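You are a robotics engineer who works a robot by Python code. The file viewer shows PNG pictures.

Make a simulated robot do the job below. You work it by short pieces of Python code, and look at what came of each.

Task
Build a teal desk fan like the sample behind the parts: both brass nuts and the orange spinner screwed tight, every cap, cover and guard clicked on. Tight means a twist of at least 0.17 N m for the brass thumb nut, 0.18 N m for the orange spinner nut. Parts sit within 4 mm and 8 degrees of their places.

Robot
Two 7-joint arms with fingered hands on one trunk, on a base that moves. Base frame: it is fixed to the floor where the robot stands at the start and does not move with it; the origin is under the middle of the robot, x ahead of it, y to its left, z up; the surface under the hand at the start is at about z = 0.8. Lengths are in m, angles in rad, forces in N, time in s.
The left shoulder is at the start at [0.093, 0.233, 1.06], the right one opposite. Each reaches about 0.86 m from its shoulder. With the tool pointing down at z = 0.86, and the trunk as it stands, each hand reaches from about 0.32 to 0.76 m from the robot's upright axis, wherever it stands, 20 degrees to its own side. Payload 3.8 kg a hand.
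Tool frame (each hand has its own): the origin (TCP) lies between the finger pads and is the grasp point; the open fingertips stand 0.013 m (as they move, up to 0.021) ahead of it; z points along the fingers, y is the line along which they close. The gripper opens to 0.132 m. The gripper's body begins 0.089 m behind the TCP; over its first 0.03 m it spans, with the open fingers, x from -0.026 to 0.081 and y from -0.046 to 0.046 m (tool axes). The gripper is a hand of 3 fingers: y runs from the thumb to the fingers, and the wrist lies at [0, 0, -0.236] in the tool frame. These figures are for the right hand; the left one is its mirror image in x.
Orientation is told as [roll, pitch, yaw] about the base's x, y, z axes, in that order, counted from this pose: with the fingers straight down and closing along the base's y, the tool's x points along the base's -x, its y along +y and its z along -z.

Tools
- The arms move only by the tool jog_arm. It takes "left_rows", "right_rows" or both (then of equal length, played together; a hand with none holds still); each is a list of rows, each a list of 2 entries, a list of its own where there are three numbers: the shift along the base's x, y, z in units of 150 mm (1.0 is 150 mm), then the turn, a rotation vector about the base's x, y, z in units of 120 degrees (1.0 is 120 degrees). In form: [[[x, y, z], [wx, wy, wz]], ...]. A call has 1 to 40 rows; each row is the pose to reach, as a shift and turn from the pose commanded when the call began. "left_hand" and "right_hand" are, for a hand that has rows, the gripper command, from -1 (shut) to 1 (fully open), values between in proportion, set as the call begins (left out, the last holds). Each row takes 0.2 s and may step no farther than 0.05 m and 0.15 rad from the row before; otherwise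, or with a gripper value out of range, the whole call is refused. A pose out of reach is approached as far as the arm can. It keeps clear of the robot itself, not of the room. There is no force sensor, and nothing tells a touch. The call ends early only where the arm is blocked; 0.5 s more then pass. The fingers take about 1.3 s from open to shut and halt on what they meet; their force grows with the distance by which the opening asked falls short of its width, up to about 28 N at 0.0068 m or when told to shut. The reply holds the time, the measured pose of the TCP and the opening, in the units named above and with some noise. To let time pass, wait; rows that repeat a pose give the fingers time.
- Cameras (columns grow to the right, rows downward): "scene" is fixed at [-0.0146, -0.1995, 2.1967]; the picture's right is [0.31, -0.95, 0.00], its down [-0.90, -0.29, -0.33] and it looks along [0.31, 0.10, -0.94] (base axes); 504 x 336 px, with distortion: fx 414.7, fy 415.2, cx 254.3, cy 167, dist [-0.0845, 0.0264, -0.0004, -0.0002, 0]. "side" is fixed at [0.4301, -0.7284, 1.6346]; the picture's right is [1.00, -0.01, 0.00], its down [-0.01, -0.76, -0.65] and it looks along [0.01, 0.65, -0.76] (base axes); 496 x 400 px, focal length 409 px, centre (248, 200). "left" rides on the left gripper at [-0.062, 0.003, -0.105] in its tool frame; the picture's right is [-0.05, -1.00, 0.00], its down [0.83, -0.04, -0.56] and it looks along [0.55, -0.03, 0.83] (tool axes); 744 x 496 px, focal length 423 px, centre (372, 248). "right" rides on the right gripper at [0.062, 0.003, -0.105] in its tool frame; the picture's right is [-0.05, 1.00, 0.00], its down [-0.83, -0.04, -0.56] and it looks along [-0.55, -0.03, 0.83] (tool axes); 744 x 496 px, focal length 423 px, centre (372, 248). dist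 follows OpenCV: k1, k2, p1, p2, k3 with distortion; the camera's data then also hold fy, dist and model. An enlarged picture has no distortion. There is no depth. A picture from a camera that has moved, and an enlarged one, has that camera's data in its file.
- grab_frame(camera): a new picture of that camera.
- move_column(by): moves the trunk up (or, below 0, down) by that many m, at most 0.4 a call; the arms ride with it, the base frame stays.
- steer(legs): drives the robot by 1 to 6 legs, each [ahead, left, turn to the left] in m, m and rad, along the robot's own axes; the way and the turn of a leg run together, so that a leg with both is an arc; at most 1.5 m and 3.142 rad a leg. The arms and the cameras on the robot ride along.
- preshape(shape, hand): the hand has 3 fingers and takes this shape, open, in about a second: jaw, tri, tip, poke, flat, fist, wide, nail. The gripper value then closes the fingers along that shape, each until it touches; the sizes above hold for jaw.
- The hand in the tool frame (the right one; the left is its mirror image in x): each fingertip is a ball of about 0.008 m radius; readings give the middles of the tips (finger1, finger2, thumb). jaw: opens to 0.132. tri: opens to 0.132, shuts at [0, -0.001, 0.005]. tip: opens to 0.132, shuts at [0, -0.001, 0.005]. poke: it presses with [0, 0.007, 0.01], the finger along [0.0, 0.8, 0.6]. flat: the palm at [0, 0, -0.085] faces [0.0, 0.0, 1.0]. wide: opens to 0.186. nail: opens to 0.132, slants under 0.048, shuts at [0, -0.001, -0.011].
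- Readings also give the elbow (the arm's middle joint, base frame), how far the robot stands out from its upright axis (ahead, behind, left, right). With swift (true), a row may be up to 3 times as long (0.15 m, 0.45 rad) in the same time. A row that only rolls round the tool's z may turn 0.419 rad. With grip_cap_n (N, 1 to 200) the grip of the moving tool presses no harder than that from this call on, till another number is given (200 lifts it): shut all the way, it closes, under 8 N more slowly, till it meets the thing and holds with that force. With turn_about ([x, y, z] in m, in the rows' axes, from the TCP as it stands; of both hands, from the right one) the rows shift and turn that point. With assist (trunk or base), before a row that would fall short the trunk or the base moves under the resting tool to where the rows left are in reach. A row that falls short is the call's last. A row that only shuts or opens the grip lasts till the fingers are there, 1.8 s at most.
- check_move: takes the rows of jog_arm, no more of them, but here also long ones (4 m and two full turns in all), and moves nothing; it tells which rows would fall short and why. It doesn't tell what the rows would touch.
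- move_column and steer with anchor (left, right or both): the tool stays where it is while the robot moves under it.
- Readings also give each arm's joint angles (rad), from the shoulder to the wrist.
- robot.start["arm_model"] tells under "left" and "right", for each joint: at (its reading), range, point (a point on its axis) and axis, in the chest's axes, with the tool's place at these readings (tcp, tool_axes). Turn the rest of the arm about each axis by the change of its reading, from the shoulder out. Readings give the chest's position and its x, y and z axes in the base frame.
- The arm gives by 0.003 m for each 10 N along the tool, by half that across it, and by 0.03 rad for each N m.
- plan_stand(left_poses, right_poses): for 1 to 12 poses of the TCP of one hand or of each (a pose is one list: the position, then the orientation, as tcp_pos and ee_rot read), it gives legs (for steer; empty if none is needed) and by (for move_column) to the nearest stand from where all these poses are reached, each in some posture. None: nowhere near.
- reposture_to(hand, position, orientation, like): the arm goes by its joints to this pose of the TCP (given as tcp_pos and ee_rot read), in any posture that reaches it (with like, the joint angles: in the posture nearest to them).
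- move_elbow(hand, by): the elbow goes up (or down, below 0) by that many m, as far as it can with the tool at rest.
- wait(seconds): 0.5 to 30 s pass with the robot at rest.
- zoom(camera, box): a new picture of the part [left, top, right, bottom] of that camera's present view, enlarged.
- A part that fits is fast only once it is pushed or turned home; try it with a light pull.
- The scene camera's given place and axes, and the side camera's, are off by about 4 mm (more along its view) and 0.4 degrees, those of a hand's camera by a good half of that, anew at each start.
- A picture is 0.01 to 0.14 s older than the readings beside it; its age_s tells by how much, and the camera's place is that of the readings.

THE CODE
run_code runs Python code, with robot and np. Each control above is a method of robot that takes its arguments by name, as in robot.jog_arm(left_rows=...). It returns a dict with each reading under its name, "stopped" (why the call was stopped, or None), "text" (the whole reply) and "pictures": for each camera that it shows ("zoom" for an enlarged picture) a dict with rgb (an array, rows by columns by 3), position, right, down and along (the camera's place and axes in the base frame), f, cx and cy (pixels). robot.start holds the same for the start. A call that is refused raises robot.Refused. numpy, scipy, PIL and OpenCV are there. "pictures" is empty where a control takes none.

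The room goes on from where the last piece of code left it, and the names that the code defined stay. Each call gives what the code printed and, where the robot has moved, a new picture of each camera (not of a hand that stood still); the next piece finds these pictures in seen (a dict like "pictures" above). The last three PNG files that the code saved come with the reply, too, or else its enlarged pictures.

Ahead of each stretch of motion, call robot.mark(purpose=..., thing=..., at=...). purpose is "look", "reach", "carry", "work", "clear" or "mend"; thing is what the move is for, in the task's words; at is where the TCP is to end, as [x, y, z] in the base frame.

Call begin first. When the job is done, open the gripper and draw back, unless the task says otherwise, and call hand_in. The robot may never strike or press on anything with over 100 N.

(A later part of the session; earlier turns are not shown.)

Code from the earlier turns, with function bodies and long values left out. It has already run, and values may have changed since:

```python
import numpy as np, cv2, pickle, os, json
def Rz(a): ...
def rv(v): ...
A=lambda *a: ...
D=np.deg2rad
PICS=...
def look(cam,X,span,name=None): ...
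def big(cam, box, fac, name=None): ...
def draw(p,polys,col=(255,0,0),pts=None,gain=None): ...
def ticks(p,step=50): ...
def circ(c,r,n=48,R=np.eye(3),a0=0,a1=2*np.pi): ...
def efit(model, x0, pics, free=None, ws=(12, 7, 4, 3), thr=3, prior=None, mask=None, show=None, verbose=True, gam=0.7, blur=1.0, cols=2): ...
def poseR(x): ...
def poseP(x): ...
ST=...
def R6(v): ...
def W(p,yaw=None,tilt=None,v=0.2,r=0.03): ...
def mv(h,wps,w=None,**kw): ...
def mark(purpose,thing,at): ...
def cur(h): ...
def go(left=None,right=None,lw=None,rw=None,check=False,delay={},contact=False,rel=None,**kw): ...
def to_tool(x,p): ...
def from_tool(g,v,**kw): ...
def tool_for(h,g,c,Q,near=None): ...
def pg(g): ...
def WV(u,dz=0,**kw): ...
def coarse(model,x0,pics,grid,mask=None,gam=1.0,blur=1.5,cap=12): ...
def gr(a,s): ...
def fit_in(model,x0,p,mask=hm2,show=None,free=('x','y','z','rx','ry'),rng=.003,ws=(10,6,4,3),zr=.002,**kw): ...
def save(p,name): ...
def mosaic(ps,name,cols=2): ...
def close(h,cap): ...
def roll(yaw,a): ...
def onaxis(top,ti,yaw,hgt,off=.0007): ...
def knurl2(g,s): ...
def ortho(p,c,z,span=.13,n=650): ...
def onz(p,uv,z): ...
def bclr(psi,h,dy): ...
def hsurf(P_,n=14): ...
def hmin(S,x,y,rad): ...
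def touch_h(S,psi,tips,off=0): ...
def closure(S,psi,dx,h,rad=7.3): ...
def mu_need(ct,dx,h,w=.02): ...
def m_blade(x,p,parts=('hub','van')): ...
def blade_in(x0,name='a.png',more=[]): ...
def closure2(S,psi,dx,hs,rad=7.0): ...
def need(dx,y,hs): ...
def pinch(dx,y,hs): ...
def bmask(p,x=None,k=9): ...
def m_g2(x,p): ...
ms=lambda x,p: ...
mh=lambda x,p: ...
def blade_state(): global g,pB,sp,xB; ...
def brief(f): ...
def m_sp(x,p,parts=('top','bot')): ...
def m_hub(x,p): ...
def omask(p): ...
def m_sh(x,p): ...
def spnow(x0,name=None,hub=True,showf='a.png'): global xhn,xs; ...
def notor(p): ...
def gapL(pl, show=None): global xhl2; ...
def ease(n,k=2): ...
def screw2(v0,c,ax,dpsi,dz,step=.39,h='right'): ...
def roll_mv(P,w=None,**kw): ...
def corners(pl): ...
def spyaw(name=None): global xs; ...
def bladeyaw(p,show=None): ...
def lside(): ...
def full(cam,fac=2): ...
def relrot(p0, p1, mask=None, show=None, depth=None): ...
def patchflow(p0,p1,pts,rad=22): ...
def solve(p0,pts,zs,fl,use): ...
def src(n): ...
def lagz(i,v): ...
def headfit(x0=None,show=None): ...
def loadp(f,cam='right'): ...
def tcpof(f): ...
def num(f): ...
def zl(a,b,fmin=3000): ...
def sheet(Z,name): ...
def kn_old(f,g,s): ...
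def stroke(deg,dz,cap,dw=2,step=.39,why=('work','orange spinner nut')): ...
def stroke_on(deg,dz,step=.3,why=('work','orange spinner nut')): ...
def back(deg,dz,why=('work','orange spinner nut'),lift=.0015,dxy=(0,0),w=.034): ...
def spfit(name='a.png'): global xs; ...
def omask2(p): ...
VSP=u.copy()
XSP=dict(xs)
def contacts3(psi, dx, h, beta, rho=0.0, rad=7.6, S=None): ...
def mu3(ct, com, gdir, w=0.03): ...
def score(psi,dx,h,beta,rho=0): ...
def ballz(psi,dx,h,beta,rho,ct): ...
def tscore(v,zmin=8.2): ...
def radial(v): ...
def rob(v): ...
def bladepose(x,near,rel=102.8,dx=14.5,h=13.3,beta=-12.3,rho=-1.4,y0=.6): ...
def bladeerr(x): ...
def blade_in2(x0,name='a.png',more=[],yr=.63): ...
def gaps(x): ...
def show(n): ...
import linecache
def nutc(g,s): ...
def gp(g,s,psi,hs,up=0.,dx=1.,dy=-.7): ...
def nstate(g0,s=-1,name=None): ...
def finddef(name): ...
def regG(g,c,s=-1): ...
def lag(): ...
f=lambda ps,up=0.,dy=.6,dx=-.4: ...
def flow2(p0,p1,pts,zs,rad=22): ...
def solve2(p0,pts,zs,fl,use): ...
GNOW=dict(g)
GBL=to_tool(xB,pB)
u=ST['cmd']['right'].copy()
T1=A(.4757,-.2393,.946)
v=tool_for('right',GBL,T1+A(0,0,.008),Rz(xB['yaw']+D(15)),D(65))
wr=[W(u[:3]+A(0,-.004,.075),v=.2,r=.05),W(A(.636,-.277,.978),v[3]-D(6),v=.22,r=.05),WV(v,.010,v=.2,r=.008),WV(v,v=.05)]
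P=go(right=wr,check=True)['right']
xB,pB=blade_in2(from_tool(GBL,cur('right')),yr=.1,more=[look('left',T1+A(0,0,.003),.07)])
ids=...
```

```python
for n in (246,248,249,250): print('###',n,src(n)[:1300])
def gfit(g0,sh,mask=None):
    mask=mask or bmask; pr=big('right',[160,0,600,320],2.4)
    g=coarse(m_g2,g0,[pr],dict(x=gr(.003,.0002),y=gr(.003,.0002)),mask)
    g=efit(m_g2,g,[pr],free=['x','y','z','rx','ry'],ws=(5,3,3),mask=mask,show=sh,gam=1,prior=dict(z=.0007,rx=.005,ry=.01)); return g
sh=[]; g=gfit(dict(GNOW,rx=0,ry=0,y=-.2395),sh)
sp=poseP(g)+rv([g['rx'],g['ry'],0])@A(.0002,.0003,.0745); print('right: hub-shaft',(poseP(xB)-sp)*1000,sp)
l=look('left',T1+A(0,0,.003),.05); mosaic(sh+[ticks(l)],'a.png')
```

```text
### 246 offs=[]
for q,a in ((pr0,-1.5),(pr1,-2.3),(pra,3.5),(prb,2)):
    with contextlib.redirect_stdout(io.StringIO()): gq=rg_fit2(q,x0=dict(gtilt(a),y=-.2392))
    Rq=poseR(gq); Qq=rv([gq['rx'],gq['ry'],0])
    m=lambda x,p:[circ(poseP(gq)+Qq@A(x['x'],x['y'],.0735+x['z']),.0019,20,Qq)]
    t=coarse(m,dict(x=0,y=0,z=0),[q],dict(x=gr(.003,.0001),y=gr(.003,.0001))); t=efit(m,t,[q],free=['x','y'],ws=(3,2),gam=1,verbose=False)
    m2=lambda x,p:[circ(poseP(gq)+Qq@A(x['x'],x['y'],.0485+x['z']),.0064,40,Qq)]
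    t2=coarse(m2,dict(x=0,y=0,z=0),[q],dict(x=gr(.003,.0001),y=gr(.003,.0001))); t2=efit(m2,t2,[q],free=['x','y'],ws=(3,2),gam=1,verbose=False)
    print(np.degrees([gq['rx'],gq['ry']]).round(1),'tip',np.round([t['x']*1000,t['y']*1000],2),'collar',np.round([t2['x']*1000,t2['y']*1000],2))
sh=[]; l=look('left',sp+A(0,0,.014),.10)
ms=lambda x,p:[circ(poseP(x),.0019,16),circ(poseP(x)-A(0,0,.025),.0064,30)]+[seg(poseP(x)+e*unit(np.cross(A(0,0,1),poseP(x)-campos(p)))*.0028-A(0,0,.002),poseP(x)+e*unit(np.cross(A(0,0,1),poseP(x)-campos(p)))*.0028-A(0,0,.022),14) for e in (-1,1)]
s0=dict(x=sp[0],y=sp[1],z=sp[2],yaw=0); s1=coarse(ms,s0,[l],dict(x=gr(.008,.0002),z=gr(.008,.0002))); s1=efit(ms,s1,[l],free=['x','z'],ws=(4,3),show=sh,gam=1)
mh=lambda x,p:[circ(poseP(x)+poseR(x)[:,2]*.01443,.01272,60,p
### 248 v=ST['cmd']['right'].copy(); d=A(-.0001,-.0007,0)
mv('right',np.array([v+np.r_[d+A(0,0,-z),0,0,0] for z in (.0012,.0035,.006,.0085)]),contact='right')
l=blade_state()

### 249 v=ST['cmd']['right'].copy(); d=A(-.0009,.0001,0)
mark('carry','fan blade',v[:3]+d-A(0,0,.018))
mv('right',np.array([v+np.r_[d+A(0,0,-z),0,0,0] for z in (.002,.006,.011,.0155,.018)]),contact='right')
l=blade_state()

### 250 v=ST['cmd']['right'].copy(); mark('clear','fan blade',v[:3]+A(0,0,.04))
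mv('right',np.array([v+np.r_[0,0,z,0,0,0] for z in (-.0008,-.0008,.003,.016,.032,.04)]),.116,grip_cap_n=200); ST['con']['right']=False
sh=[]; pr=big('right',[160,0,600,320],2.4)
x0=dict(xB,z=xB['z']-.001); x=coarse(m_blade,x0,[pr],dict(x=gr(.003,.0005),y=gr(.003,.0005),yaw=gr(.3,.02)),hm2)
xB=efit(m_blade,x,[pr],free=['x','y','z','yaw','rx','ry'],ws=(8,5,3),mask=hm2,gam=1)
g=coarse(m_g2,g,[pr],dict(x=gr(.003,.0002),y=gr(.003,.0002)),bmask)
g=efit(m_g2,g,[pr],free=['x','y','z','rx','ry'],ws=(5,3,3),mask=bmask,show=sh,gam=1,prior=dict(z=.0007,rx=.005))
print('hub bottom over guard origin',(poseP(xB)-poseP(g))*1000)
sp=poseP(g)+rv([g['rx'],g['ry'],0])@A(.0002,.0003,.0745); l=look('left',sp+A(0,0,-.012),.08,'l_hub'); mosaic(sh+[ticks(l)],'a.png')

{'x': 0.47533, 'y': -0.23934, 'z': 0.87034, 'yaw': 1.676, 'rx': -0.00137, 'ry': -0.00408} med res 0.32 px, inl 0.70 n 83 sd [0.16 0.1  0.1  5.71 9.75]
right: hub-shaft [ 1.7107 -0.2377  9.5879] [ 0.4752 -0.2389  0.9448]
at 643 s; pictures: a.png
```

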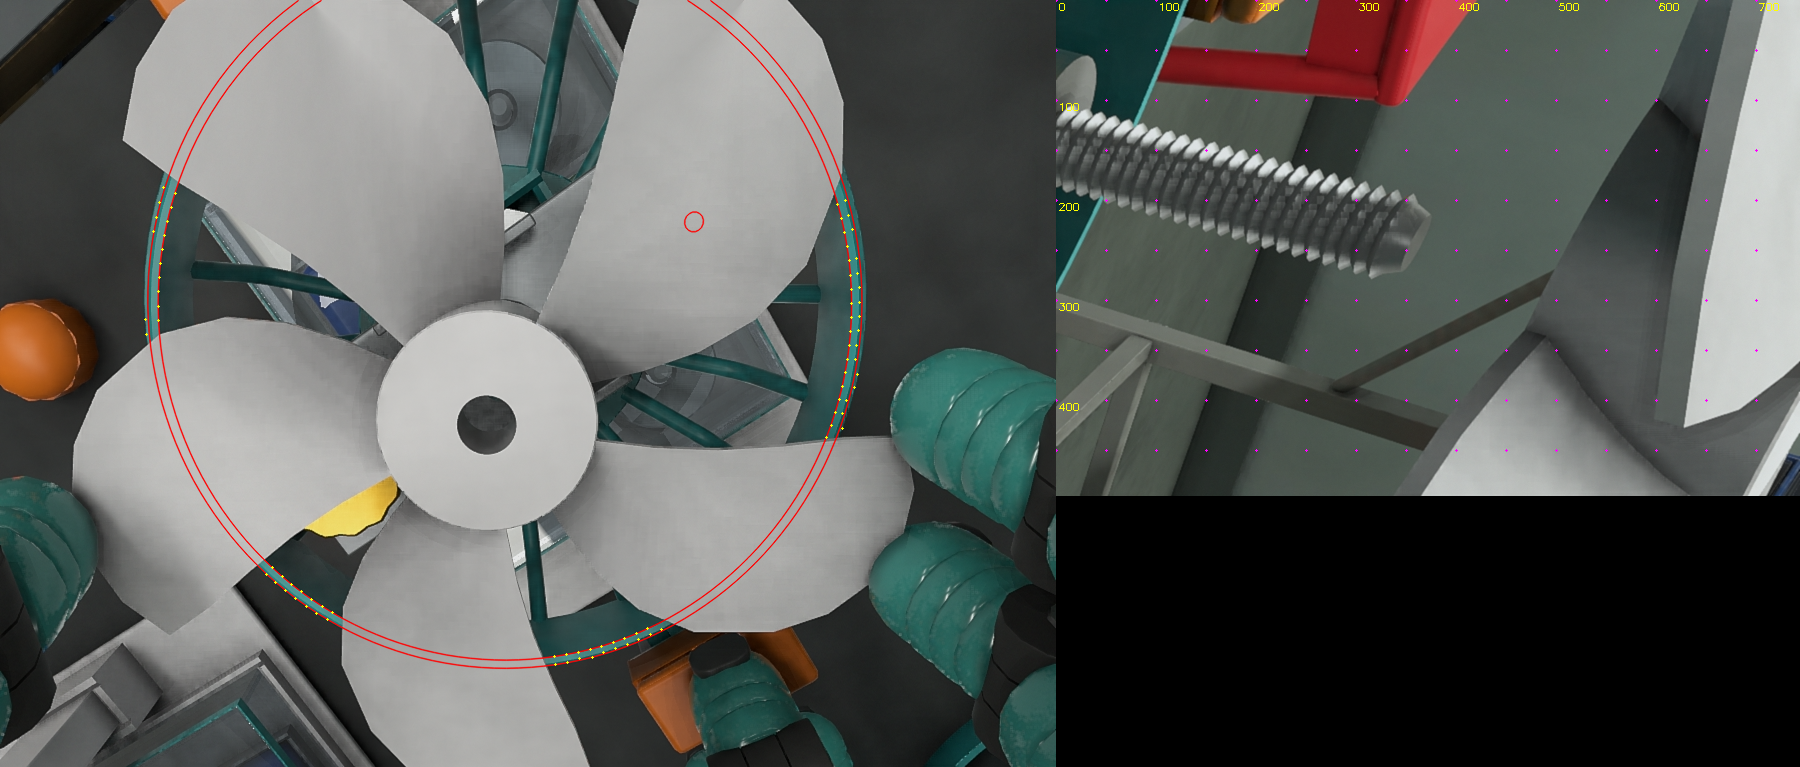

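```python
v=ST['cmd']['right'].copy(); d=A(-.0016,.0002,0)
r=mv('right',np.array([v+np.r_[d*f+A(0,0,-z),0,0,0] for f,z in ((.6,.002),(1,.005),(1,.007))]),contact='right')
def bstate():
    global xB,pB,g,sp
    sh=[]; xB,pB=blade_in2(from_tool(GBL,cur('right')),yr=.1,name='b.png'); g=gfit(g,sh)
    sp=poseP(g)+rv([g['rx'],g['ry'],0])@A(.0002,.0003,.0745); print('right: hub-shaft',(poseP(xB)-sp)*1000,sp)
    l=look('left',sp+A(0,0,.002),.08); mosaic(sh+[ticks(l)],'a.png'); return l
l=bstate()
```

```text
t 644.4 right p [ 0.4807 -0.2254  0.9623] yaw 65.12 tilt [-11.47   6.14] | meas-cmd mm [ 0.1 -0.1 -0.5] deg [-0.03 -0.02  0.14] | w 0.0966 tips [[0.0111, 0.0544, 0.0062], [-0.0114, 0.0552, 0.0047], [-0.0001, -0.0606, 0.0049]] q [2.391, 1.47, -1.403, 2.293, 2.131, -1.784, -1.255]
{'rx': 0.00113, 'ry': 0.00734, 'x': 0.47562, 'y': -0.2392, 'z': 0.94671, 'yaw': 0.59553} med res 0.42 px, inl 0.91 n 240 sd [0.02 0.02 0.06 0.81 1.5  1.51]
hub in tool [10.8 -1.5 18.5] yaw rel 103.0 tilt [0.1 0.4]
{'x': 0.4755, 'y': -0.23871, 'z': 0.87067, 'yaw': 1.676, 'rx': -0.0022, 'ry': -0.00348} med res 0.28 px, inl 0.76 n 90 sd [0.12 0.09 0.09 5.07 7.09]
right: hub-shaft [ 0.174  -0.9588  1.5483] [ 0.4754 -0.2382  0.9452]
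at 644 s; pictures: scene, right, side, b.png, a.png
```

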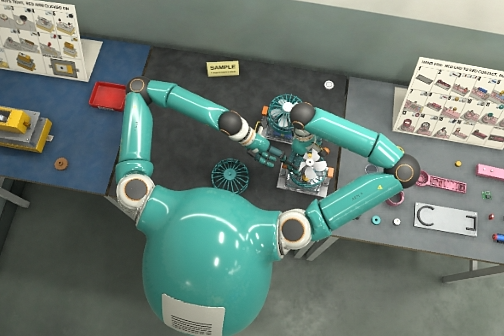

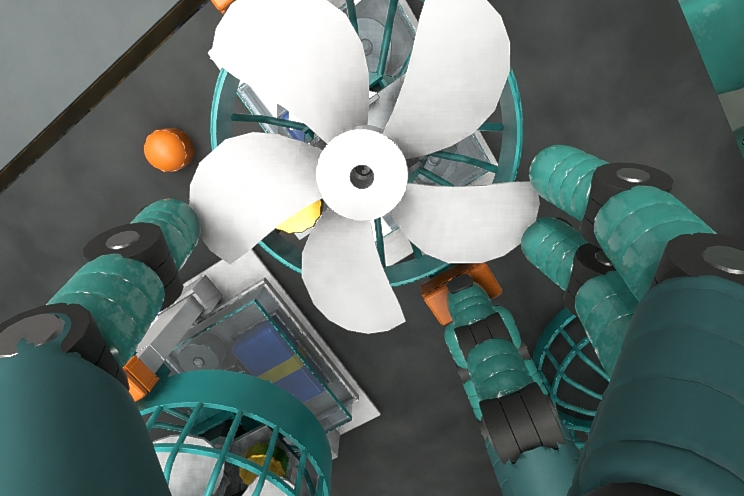

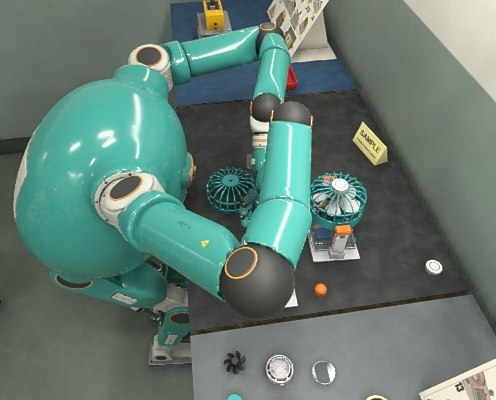

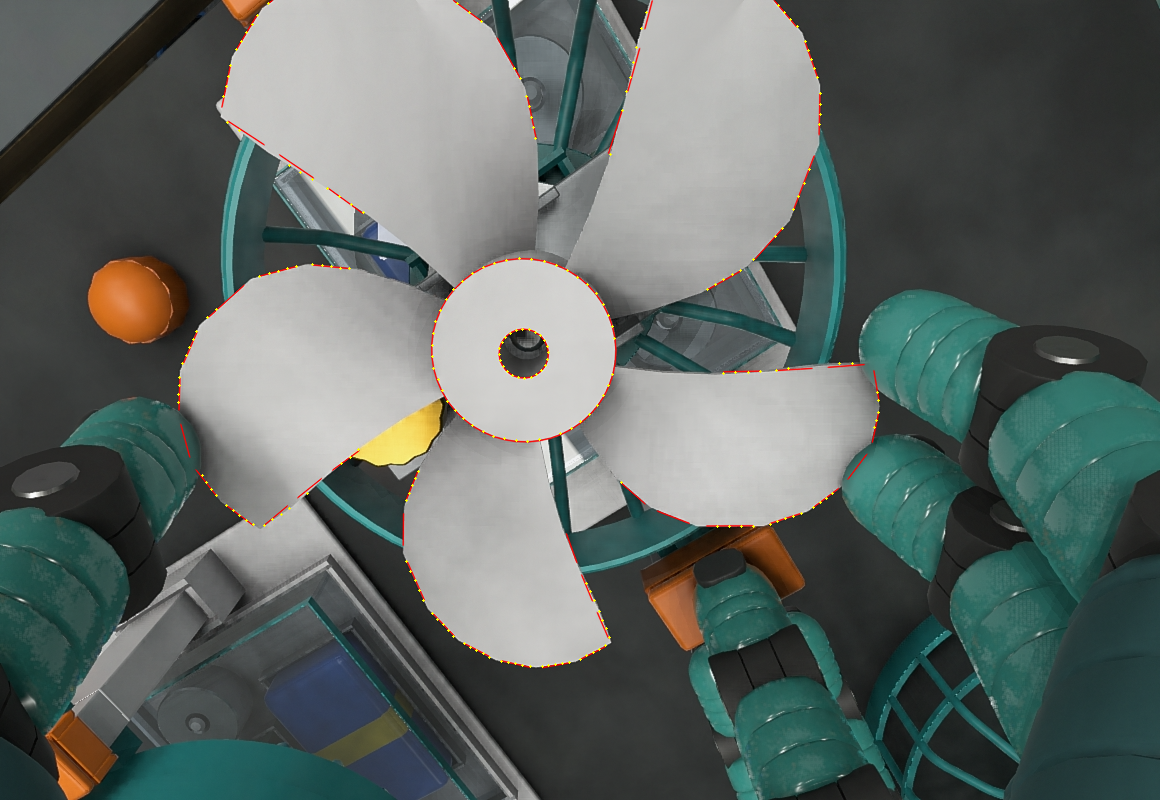

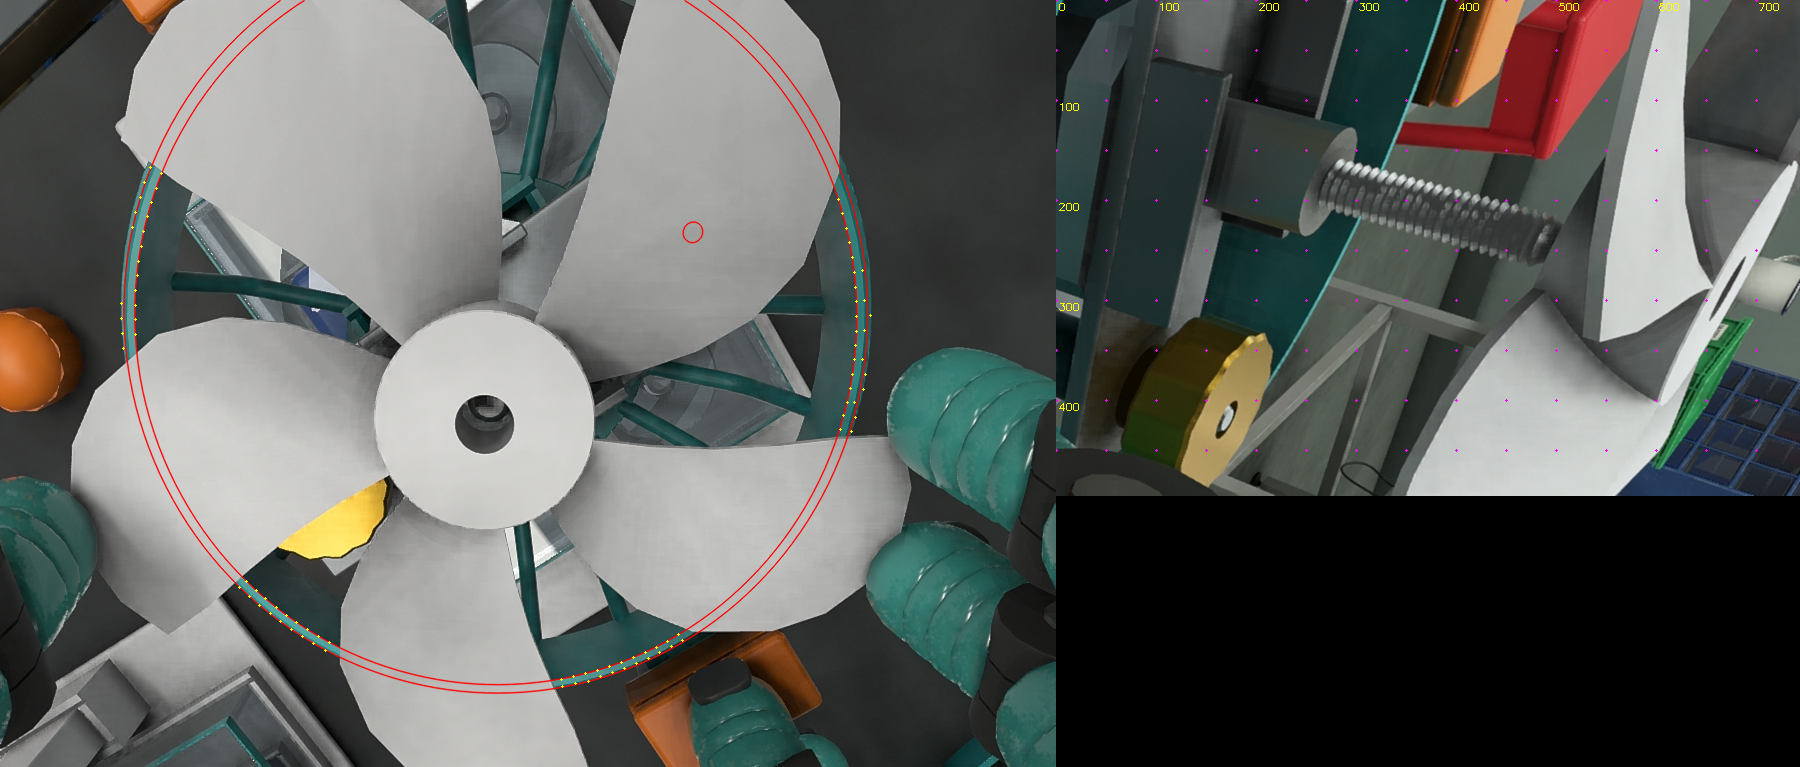

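```python
ph=look('right',sp,.016); save(draw(ph,[circ(poseP(xB),.0034,30),circ(poseP(xB)+poseR(xB)[:,2]*.0144,.0034,30)]),'c.png')
v=ST['cmd']['right'].copy(); d=A(-.0001,.0006,0)
r=mv('right',np.array([v+np.r_[d+A(0,0,-z),0,0,0] for z in (.0008,.003,.006,.009)]),contact='right')
l=bstate()
```

```text
t 645.7 right p [ 0.4793 -0.224   0.9525] yaw 65.09 tilt [-11.53   6.11] | meas-cmd mm [-1.1  0.7 -1.3] deg [-0.06 -0.07  0.12] | w 0.0879 tips [[0.0126, 0.0523, 0.0053], [-0.0126, 0.0537, 0.0051], [0.0002, -0.0539, 0.0043]] q [2.372, 1.466, -1.408, 2.311, 2.112, -1.765, -1.244]
{'rx': 0.0003, 'ry': 0.00028, 'x': 0.47579, 'y': -0.23958, 'z': 0.92053, 'yaw': 0.55919} med res 0.36 px, inl 0.89 n 222 sd [0.02 0.03 0.1  0.86 2.14 1.94]
hub in tool [ 8.1 -3.8 34.6] yaw rel 105.0 tilt [0. 0.]
{'x': 0.47566, 'y': -0.23889, 'z': 0.87015, 'yaw': 1.676, 'rx': -0.00411, 'ry': 0.00029} med res 0.42 px, inl 0.76 n 147 sd [0.09 0.09 0.08 5.93 5.46]
right: hub-shaft [ -0.0918  -1.298  -24.1212] [ 0.4759 -0.2383  0.9446]
at 646 s; pictures: scene, right, side, c.png, b.png, a.png
```

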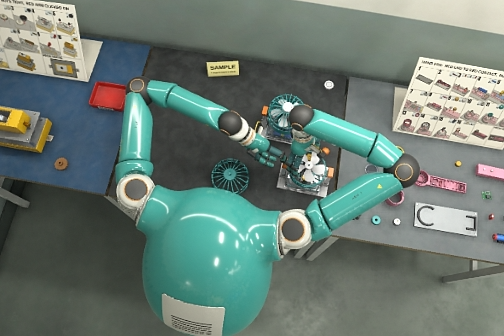

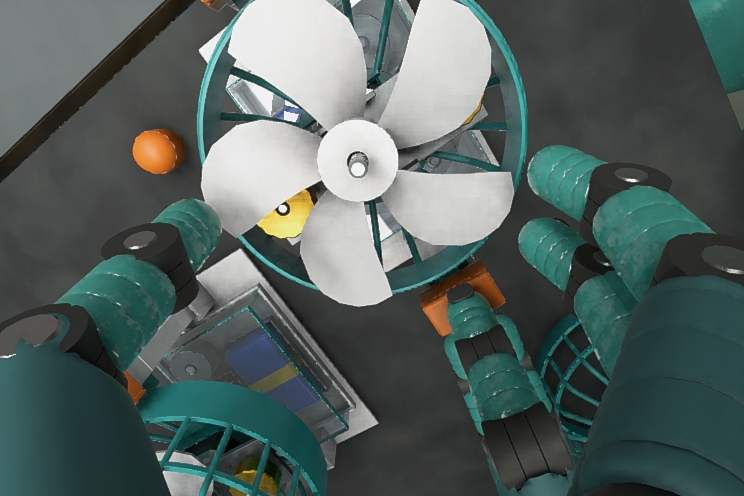

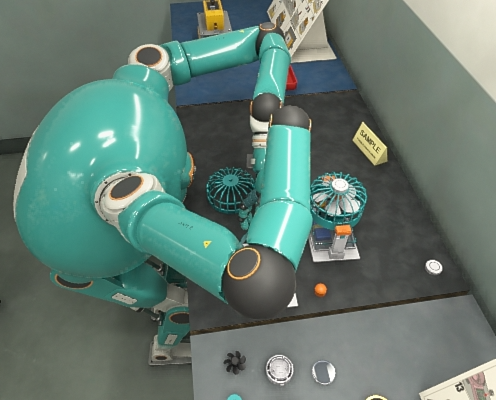

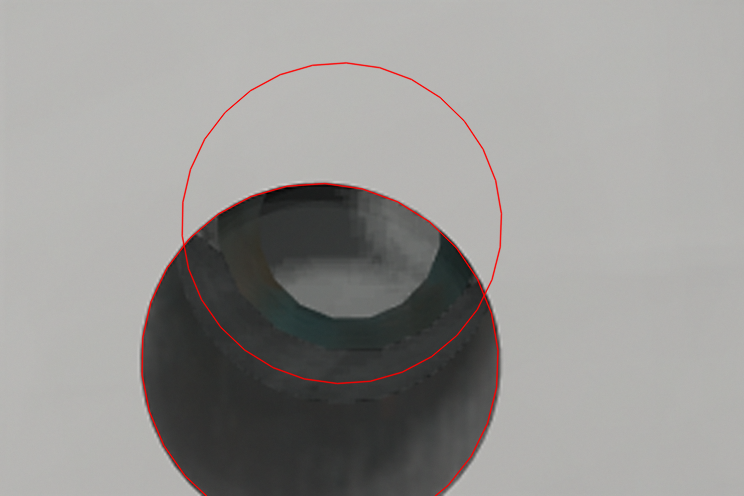

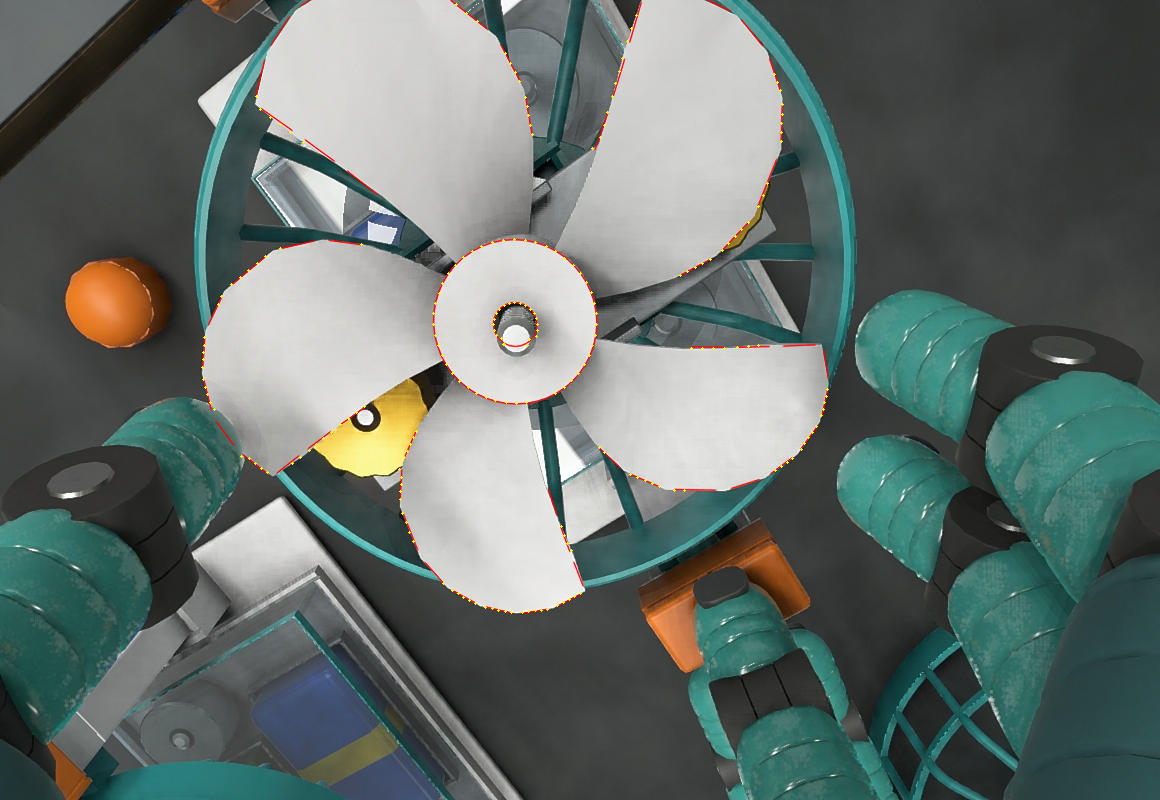

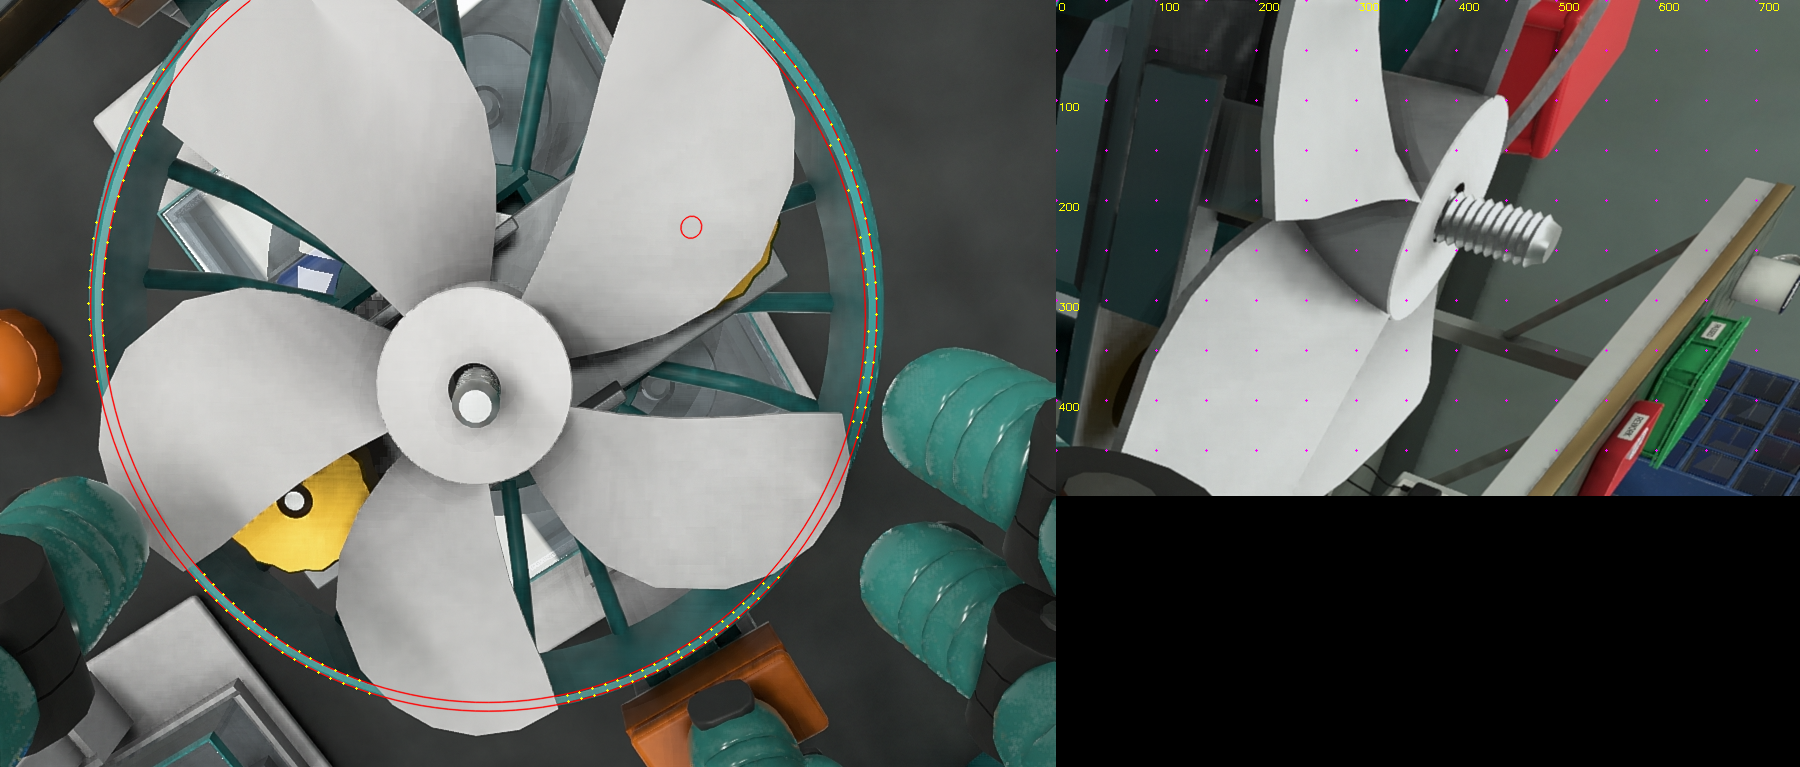

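```python
ST['con']['right']=False; XBF=dict(xB); GF=dict(g)
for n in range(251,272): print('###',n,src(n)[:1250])
```

```text
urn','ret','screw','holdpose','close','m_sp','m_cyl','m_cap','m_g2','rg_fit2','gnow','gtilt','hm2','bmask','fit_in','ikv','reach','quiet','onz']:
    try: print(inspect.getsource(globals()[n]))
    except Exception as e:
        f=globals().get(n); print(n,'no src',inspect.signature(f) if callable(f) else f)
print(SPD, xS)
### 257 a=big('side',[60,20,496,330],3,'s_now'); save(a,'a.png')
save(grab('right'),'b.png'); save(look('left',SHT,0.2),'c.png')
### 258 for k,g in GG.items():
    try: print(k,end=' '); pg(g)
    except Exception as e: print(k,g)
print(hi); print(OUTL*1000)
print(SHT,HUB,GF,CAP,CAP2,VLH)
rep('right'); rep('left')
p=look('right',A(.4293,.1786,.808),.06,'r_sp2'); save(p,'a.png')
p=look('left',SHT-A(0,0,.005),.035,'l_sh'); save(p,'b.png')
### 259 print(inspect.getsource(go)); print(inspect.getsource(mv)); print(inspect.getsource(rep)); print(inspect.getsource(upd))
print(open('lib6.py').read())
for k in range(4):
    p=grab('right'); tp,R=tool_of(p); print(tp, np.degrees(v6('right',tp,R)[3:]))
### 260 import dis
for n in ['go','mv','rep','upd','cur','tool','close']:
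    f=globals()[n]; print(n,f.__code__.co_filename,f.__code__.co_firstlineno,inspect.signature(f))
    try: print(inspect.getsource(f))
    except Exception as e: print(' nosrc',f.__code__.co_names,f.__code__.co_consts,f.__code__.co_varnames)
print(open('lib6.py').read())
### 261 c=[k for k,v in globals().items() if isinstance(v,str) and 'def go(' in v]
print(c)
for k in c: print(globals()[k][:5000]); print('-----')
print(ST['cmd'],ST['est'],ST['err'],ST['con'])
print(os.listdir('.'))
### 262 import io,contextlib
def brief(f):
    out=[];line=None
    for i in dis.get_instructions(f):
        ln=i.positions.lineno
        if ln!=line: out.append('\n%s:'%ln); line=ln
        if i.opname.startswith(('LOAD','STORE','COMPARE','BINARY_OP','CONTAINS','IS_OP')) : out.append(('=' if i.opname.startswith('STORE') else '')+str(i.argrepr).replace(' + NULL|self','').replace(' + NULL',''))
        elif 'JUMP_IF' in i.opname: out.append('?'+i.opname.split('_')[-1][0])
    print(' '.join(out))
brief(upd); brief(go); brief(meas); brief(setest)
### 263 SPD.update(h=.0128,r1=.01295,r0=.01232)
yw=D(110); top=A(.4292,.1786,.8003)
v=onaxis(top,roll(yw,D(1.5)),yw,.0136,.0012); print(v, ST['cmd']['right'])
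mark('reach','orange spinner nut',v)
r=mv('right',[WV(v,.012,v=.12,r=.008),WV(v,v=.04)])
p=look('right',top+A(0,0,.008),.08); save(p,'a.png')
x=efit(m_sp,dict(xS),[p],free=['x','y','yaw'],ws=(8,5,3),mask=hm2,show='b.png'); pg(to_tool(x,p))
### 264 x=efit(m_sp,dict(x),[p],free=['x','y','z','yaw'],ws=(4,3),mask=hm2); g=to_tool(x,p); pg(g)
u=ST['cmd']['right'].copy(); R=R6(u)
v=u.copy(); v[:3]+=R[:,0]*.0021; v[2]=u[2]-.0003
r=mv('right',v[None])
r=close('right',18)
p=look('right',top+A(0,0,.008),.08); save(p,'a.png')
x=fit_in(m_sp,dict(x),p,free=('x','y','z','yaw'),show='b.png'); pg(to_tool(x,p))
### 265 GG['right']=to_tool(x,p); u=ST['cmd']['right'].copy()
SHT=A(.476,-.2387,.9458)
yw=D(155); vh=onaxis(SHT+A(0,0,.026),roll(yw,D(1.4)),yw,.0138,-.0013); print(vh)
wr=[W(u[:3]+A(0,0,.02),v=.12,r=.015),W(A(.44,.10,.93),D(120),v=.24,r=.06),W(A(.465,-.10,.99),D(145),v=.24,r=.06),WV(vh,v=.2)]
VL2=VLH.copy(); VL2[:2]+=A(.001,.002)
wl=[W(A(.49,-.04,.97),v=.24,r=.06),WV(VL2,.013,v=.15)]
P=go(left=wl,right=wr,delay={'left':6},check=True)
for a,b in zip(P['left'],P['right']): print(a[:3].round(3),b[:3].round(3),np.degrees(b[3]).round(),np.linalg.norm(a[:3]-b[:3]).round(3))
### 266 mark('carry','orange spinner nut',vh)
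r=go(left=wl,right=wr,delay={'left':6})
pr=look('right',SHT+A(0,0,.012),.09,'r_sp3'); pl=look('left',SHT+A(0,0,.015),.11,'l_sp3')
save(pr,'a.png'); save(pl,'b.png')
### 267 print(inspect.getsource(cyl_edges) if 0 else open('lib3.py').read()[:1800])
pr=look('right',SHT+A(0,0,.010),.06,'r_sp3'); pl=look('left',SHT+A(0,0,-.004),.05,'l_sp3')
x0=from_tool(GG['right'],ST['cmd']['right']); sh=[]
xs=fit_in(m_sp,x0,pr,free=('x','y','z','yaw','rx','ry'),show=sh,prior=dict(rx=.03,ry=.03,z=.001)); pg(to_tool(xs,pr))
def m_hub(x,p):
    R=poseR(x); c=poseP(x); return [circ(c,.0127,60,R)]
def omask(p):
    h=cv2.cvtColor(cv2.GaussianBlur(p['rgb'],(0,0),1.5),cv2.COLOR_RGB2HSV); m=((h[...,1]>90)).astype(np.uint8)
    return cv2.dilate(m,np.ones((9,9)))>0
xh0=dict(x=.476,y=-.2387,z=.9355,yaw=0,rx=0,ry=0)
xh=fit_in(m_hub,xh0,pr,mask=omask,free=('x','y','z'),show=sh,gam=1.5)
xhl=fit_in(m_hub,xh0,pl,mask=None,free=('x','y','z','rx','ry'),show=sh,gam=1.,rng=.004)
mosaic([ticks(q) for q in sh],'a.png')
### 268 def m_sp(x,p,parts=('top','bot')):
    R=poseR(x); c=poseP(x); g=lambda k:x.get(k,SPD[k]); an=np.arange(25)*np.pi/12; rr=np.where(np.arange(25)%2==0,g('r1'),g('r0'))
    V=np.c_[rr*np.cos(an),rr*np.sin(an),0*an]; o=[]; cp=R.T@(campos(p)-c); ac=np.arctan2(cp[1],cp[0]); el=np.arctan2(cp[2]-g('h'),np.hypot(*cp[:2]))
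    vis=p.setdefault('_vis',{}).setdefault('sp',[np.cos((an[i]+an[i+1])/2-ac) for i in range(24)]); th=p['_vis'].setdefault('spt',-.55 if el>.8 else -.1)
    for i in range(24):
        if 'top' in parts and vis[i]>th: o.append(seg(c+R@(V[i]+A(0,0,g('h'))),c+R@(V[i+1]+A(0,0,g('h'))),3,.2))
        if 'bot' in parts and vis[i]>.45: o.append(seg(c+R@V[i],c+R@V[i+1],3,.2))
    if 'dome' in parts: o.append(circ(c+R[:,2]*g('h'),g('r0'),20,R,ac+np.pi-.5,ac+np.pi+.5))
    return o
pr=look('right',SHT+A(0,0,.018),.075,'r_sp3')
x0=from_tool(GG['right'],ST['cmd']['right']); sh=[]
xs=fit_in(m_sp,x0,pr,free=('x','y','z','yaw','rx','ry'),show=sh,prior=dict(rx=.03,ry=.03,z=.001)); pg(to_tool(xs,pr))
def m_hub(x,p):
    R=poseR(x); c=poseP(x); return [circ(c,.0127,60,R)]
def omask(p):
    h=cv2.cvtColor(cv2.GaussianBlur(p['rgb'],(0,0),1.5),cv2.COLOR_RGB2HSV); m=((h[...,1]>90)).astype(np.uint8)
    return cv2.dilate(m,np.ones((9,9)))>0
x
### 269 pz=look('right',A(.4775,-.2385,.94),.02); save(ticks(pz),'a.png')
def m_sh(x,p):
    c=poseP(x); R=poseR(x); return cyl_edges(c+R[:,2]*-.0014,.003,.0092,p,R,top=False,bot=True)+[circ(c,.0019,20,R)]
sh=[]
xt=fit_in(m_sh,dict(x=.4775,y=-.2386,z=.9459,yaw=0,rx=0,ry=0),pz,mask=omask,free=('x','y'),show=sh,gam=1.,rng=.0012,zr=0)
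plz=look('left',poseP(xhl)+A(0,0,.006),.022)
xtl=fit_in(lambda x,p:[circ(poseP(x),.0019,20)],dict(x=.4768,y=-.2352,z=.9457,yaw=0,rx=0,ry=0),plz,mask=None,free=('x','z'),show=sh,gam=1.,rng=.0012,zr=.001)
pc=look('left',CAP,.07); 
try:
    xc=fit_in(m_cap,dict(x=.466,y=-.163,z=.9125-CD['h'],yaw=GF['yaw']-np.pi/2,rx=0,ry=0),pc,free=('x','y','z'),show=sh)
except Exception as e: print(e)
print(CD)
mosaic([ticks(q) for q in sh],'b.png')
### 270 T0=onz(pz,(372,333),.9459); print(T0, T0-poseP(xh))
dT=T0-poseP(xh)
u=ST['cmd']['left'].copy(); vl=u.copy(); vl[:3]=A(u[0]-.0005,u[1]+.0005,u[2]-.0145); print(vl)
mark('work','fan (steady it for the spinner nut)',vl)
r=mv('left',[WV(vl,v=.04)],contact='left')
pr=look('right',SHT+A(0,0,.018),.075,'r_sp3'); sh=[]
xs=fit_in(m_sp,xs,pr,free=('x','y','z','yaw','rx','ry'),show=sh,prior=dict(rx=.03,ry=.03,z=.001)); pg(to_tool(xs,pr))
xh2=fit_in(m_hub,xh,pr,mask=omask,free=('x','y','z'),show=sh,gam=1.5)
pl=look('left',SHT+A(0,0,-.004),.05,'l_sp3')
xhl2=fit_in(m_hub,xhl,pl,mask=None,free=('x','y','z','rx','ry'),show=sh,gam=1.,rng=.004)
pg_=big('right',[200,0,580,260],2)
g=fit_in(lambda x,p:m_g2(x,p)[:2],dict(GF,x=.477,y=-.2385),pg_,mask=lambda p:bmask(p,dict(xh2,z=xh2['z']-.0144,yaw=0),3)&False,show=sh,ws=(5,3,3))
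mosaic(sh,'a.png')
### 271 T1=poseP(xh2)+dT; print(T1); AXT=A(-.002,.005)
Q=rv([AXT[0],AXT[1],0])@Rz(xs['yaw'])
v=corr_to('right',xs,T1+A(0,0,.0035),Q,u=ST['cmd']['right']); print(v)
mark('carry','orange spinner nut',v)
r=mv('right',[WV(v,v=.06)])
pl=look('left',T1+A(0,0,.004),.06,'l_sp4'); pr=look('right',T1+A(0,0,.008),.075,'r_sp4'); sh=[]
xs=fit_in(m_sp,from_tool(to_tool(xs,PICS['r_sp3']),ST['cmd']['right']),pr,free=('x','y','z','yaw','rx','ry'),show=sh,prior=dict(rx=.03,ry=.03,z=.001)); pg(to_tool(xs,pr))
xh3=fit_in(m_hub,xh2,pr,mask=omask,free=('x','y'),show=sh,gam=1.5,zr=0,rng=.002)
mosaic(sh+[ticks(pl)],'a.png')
at 646 s; pictures: none, as the robot has not moved
```

```python
u=ST['cmd']['right'].copy(); top=A(XSP['x'],XSP['y'],.8003); yw=D(132)
pr=look('right',top+A(0,0,.008),.06); sh=[]
x=fit_in(m_sp,dict(XSP,z=.8003,rx=0,ry=0),pr,mask=omask2,free=('x','y','yaw'),show=sh,zr=0); mosaic(sh,'a.png')
top=A((XSP['x']+x['x'])/2,(XSP['y']+x['y'])/2,.8003)
v=onaxis(top,roll(yw,D(1.5)),yw,.0146,-.001); print(v,VSP)
wr=[W(u[:3]+A(.006,-.005,.022),u[3]+D(5),v=.12,r=.015),W(A(.56,-.272,.972),D(100),(0,0),v=.22,r=.04),WV(v,.075,v=.2,r=.03),WV(v,.012,v=.14,r=.006),WV(v,.004,v=.05)]
P=go(right=wr,check=True)['right']; print(np.c_[P[:,:3].round(3),np.degrees(P[:,3:]).round()])
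```

```text
{'x': 0.59288, 'y': -0.28525, 'z': 0.8003, 'yaw': -0.17605, 'rx': 0.0, 'ry': 0.0} med res 0.42 px, inl 0.94 n 72 sd [0.02 0.02 5.76]
[ 0.5933 -0.2862  0.8149  2.3038 -0.0175  0.0195] [ 0.596  -0.2848  0.8144  2.3064 -0.0138  0.0199]
14 rows: every row is in reach
right fingertips at the last pose, as now bent (base frame): [[0.561, -0.331, 0.815], [0.544, -0.314, 0.815], [0.632, -0.25, 0.813]]
[[  0.482  -0.226   0.959  66.    -11.      6.   ]
 [  0.488  -0.23    0.972  70.    -11.      6.   ]
 [  0.501  -0.238   0.975  76.     -9.      5.   ]
 [  0.518  -0.248   0.974  83.     -7.      3.   ]
 [  0.535  -0.257   0.973  90.     -4.      2.   ]
 [  0.549  -0.266   0.967  97.     -2.      1.   ]
 [  0.562  -0.272   0.957 104.     -1.      1.   ]
 [  0.572  -0.277   0.942 112.     -0.      0.   ]
 [  0.58   -0.28    0.923 119.     -1.      1.   ]
 [  0.588  -0.284   0.902 126.     -1.      1.   ]
 [  0.593  -0.286   0.871 132.     -1.      1.   ]
 [  0.593  -0.286   0.844 132.     -1.      1.   ]
 [  0.593  -0.286   0.825 132.     -1.      1.   ]
 [  0.593  -0.286   0.819 132.     -1.      1.   ]]
at 646 s; pictures: scene, side, a.png
```

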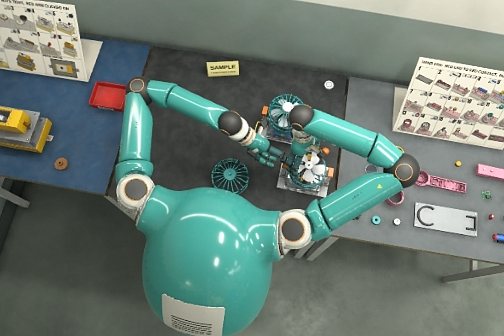

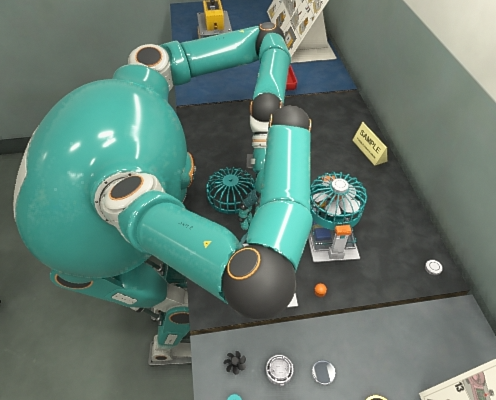

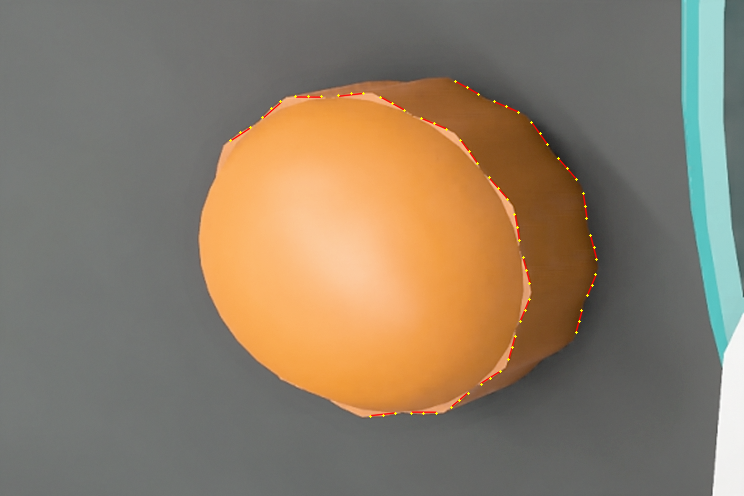

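```python
mark('reach','orange spinner nut',v)
r=mv('right',P,.036,grip_cap_n=200)
pr=look('right',top+A(0,0,.008),.07); sh=[]
x=fit_in(m_sp,dict(x),pr,mask=omask2,free=('x','y','z','yaw'),show=sh,zr=.001,prior=dict(z=.001)); mosaic(sh,'a.png'); pg(to_tool(x,pr))
```

```text
t 649.2 right p [ 0.5927 -0.2868  0.8182] yaw 132.05 tilt [-0.97  1.06] | meas-cmd mm [-0.9 -1.1 -1.2] deg [ 0.09  0.05 -0.09] | w 0.0372 tips [[0.0118, 0.0263, 0.0046], [-0.0114, 0.0255, 0.0066], [0.0001, -0.0266, 0.004]] q [1.953, 1.613, -1.494, 2.1, 1.7, -1.374, -2.864]
{'x': 0.59384, 'y': -0.286, 'z': 0.80076, 'yaw': -0.17331, 'rx': 0.0, 'ry': 0.0} med res 0.30 px, inl 1.00 n 72 sd [0.05 0.06 0.18 5.57]
in hand mm [ 0.17 -1.81 17.42] axis tilt deg [0.01 1.44] x-axis [ 0.7878 -0.6157 -0.0153]
at 649 s; pictures: scene, right, side, a.png
```

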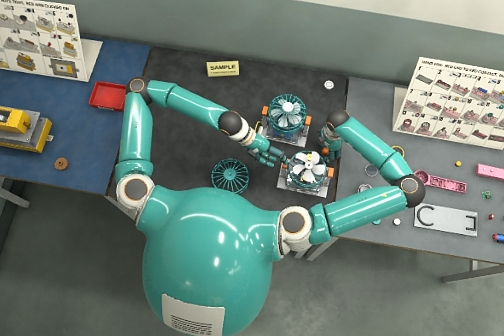

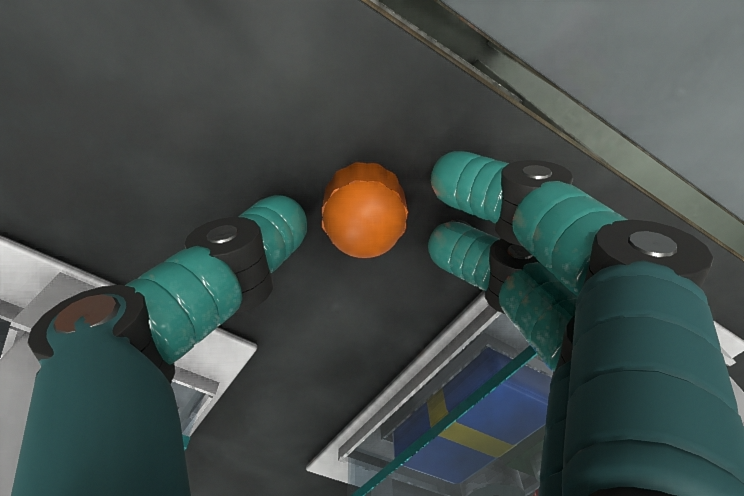

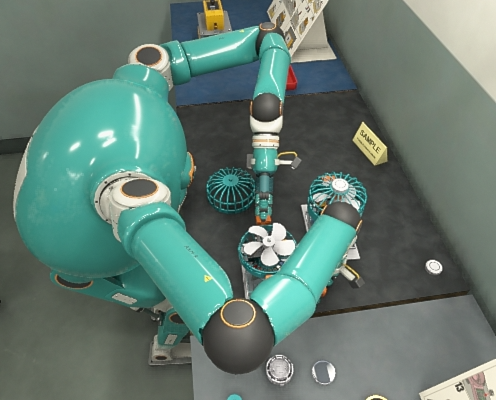

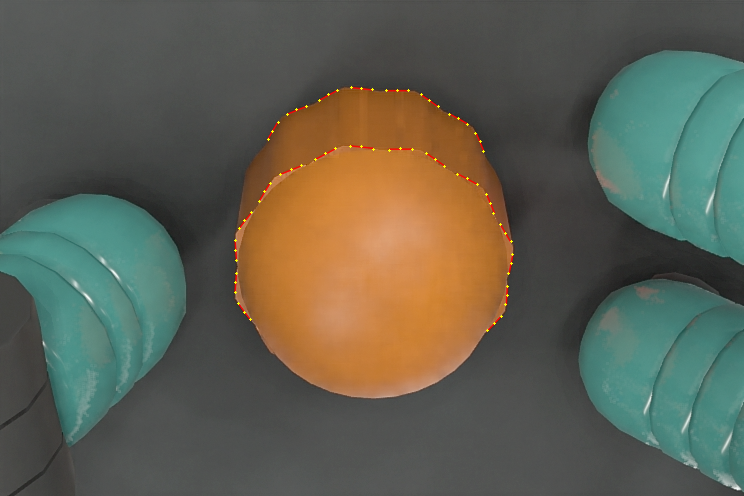

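```python
u=ST['cmd']['right'].copy(); v=u.copy(); v[:3]+=R6(u)@A(.0001,-.0005,0); v[2]-=.0029
r=mv('right',np.array([v]))
r=close('right',18)
pr=look('right',top+A(0,0,.008),.07); sh=[]
x=fit_in(m_sp,dict(x),pr,mask=omask2,free=('x','y','z','yaw','rx','ry'),show=sh,zr=.001,prior=dict(z=.001,rx=.02,ry=.02)); mosaic(sh,'a.png'); GSP=to_tool(x,pr); pg(GSP)
u=ST['cmd']['right'].copy(); T1=A(.4758,-.2393,.9458); yw=D(157)
vh=tool_for('right',GSP,T1+A(0,0,.010),Rz(x['yaw']+yw-u[3]),yw); print(vh,np.degrees(vh[3:]))
wr=[W(u[:3]+A(0,0,.05),v=.2,r=.02),W(A(.575,-.278,.955),D(135),v=.22,r=.03),W(A(.535,-.262,.98),D(142),v=.2,r=.02),WV(vh,.012,v=.15,r=.008),WV(vh,v=.06)]
P=go(right=wr,check=True)['right']; print(np.c_[P[:,:3].round(3),np.degrees(P[:,3:]).round()])
```

```text
t 649.9 right p [ 0.593  -0.2865  0.8153] yaw 132.04 tilt [-0.96  1.05] | meas-cmd mm [-0.6 -0.1 -0.2] deg [-0.07  0.03 -0.04] | w 0.0372 tips [[0.0118, 0.0263, 0.0046], [-0.0114, 0.0255, 0.0066], [0.0001, -0.0266, 0.004]] q [1.948, 1.611, -1.494, 2.101, 1.695, -1.368, -2.861]
t 651.4 right p [ 0.593  -0.2865  0.8153] yaw 132.04 tilt [-0.96  1.05] | meas-cmd mm [ 0.2 -0.3  0.1] deg [-0.06  0.02 -0.11] | w 0.0183 tips [[0.0115, 0.0158, 0.0048], [-0.0117, 0.0178, 0.0047], [-0.0001, -0.018, 0.0044]] q [1.948, 1.611, -1.494, 2.098, 1.695, -1.37, -2.861]
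{'x': 0.59224, 'y': -0.28742, 'z': 0.80053, 'yaw': -0.18557, 'rx': -0.01062, 'ry': -0.02629} med res 0.32 px, inl 0.94 n 52 sd [0.07 0.1  0.23 6.93 5.38 4.19]
in hand mm [ 0.13  0.8  14.76] axis tilt deg [-1.45  2.14] x-axis [ 0.7948 -0.6053 -0.0427]
[ 0.4765 -0.2382  0.9705  2.7405 -0.0245  0.0378] [157.0183  -1.4029   2.1685]
10 rows: every row is in reach
right fingertips at the last pose, as now bent (base frame): [[0.481, -0.257, 0.966], [0.458, -0.249, 0.967], [0.483, -0.221, 0.966]]
[[  0.593  -0.287   0.822 132.     -1.      1.   ]
 [  0.593  -0.287   0.842 132.     -1.      1.   ]
 [  0.591  -0.286   0.874 132.     -1.      1.   ]
 [  0.583  -0.282   0.916 134.     -1.      1.   ]
 [  0.569  -0.276   0.954 136.     -1.      1.   ]
 [  0.54   -0.264   0.976 141.     -1.      1.   ]
 [  0.511  -0.252   0.981 148.     -1.      2.   ]
 [  0.488  -0.243   0.982 154.     -1.      2.   ]
 [  0.477  -0.238   0.977 157.     -1.      2.   ]
 [  0.477  -0.238   0.971 157.     -1.      2.   ]]
at 651 s; pictures: scene, right, side, a.png
```

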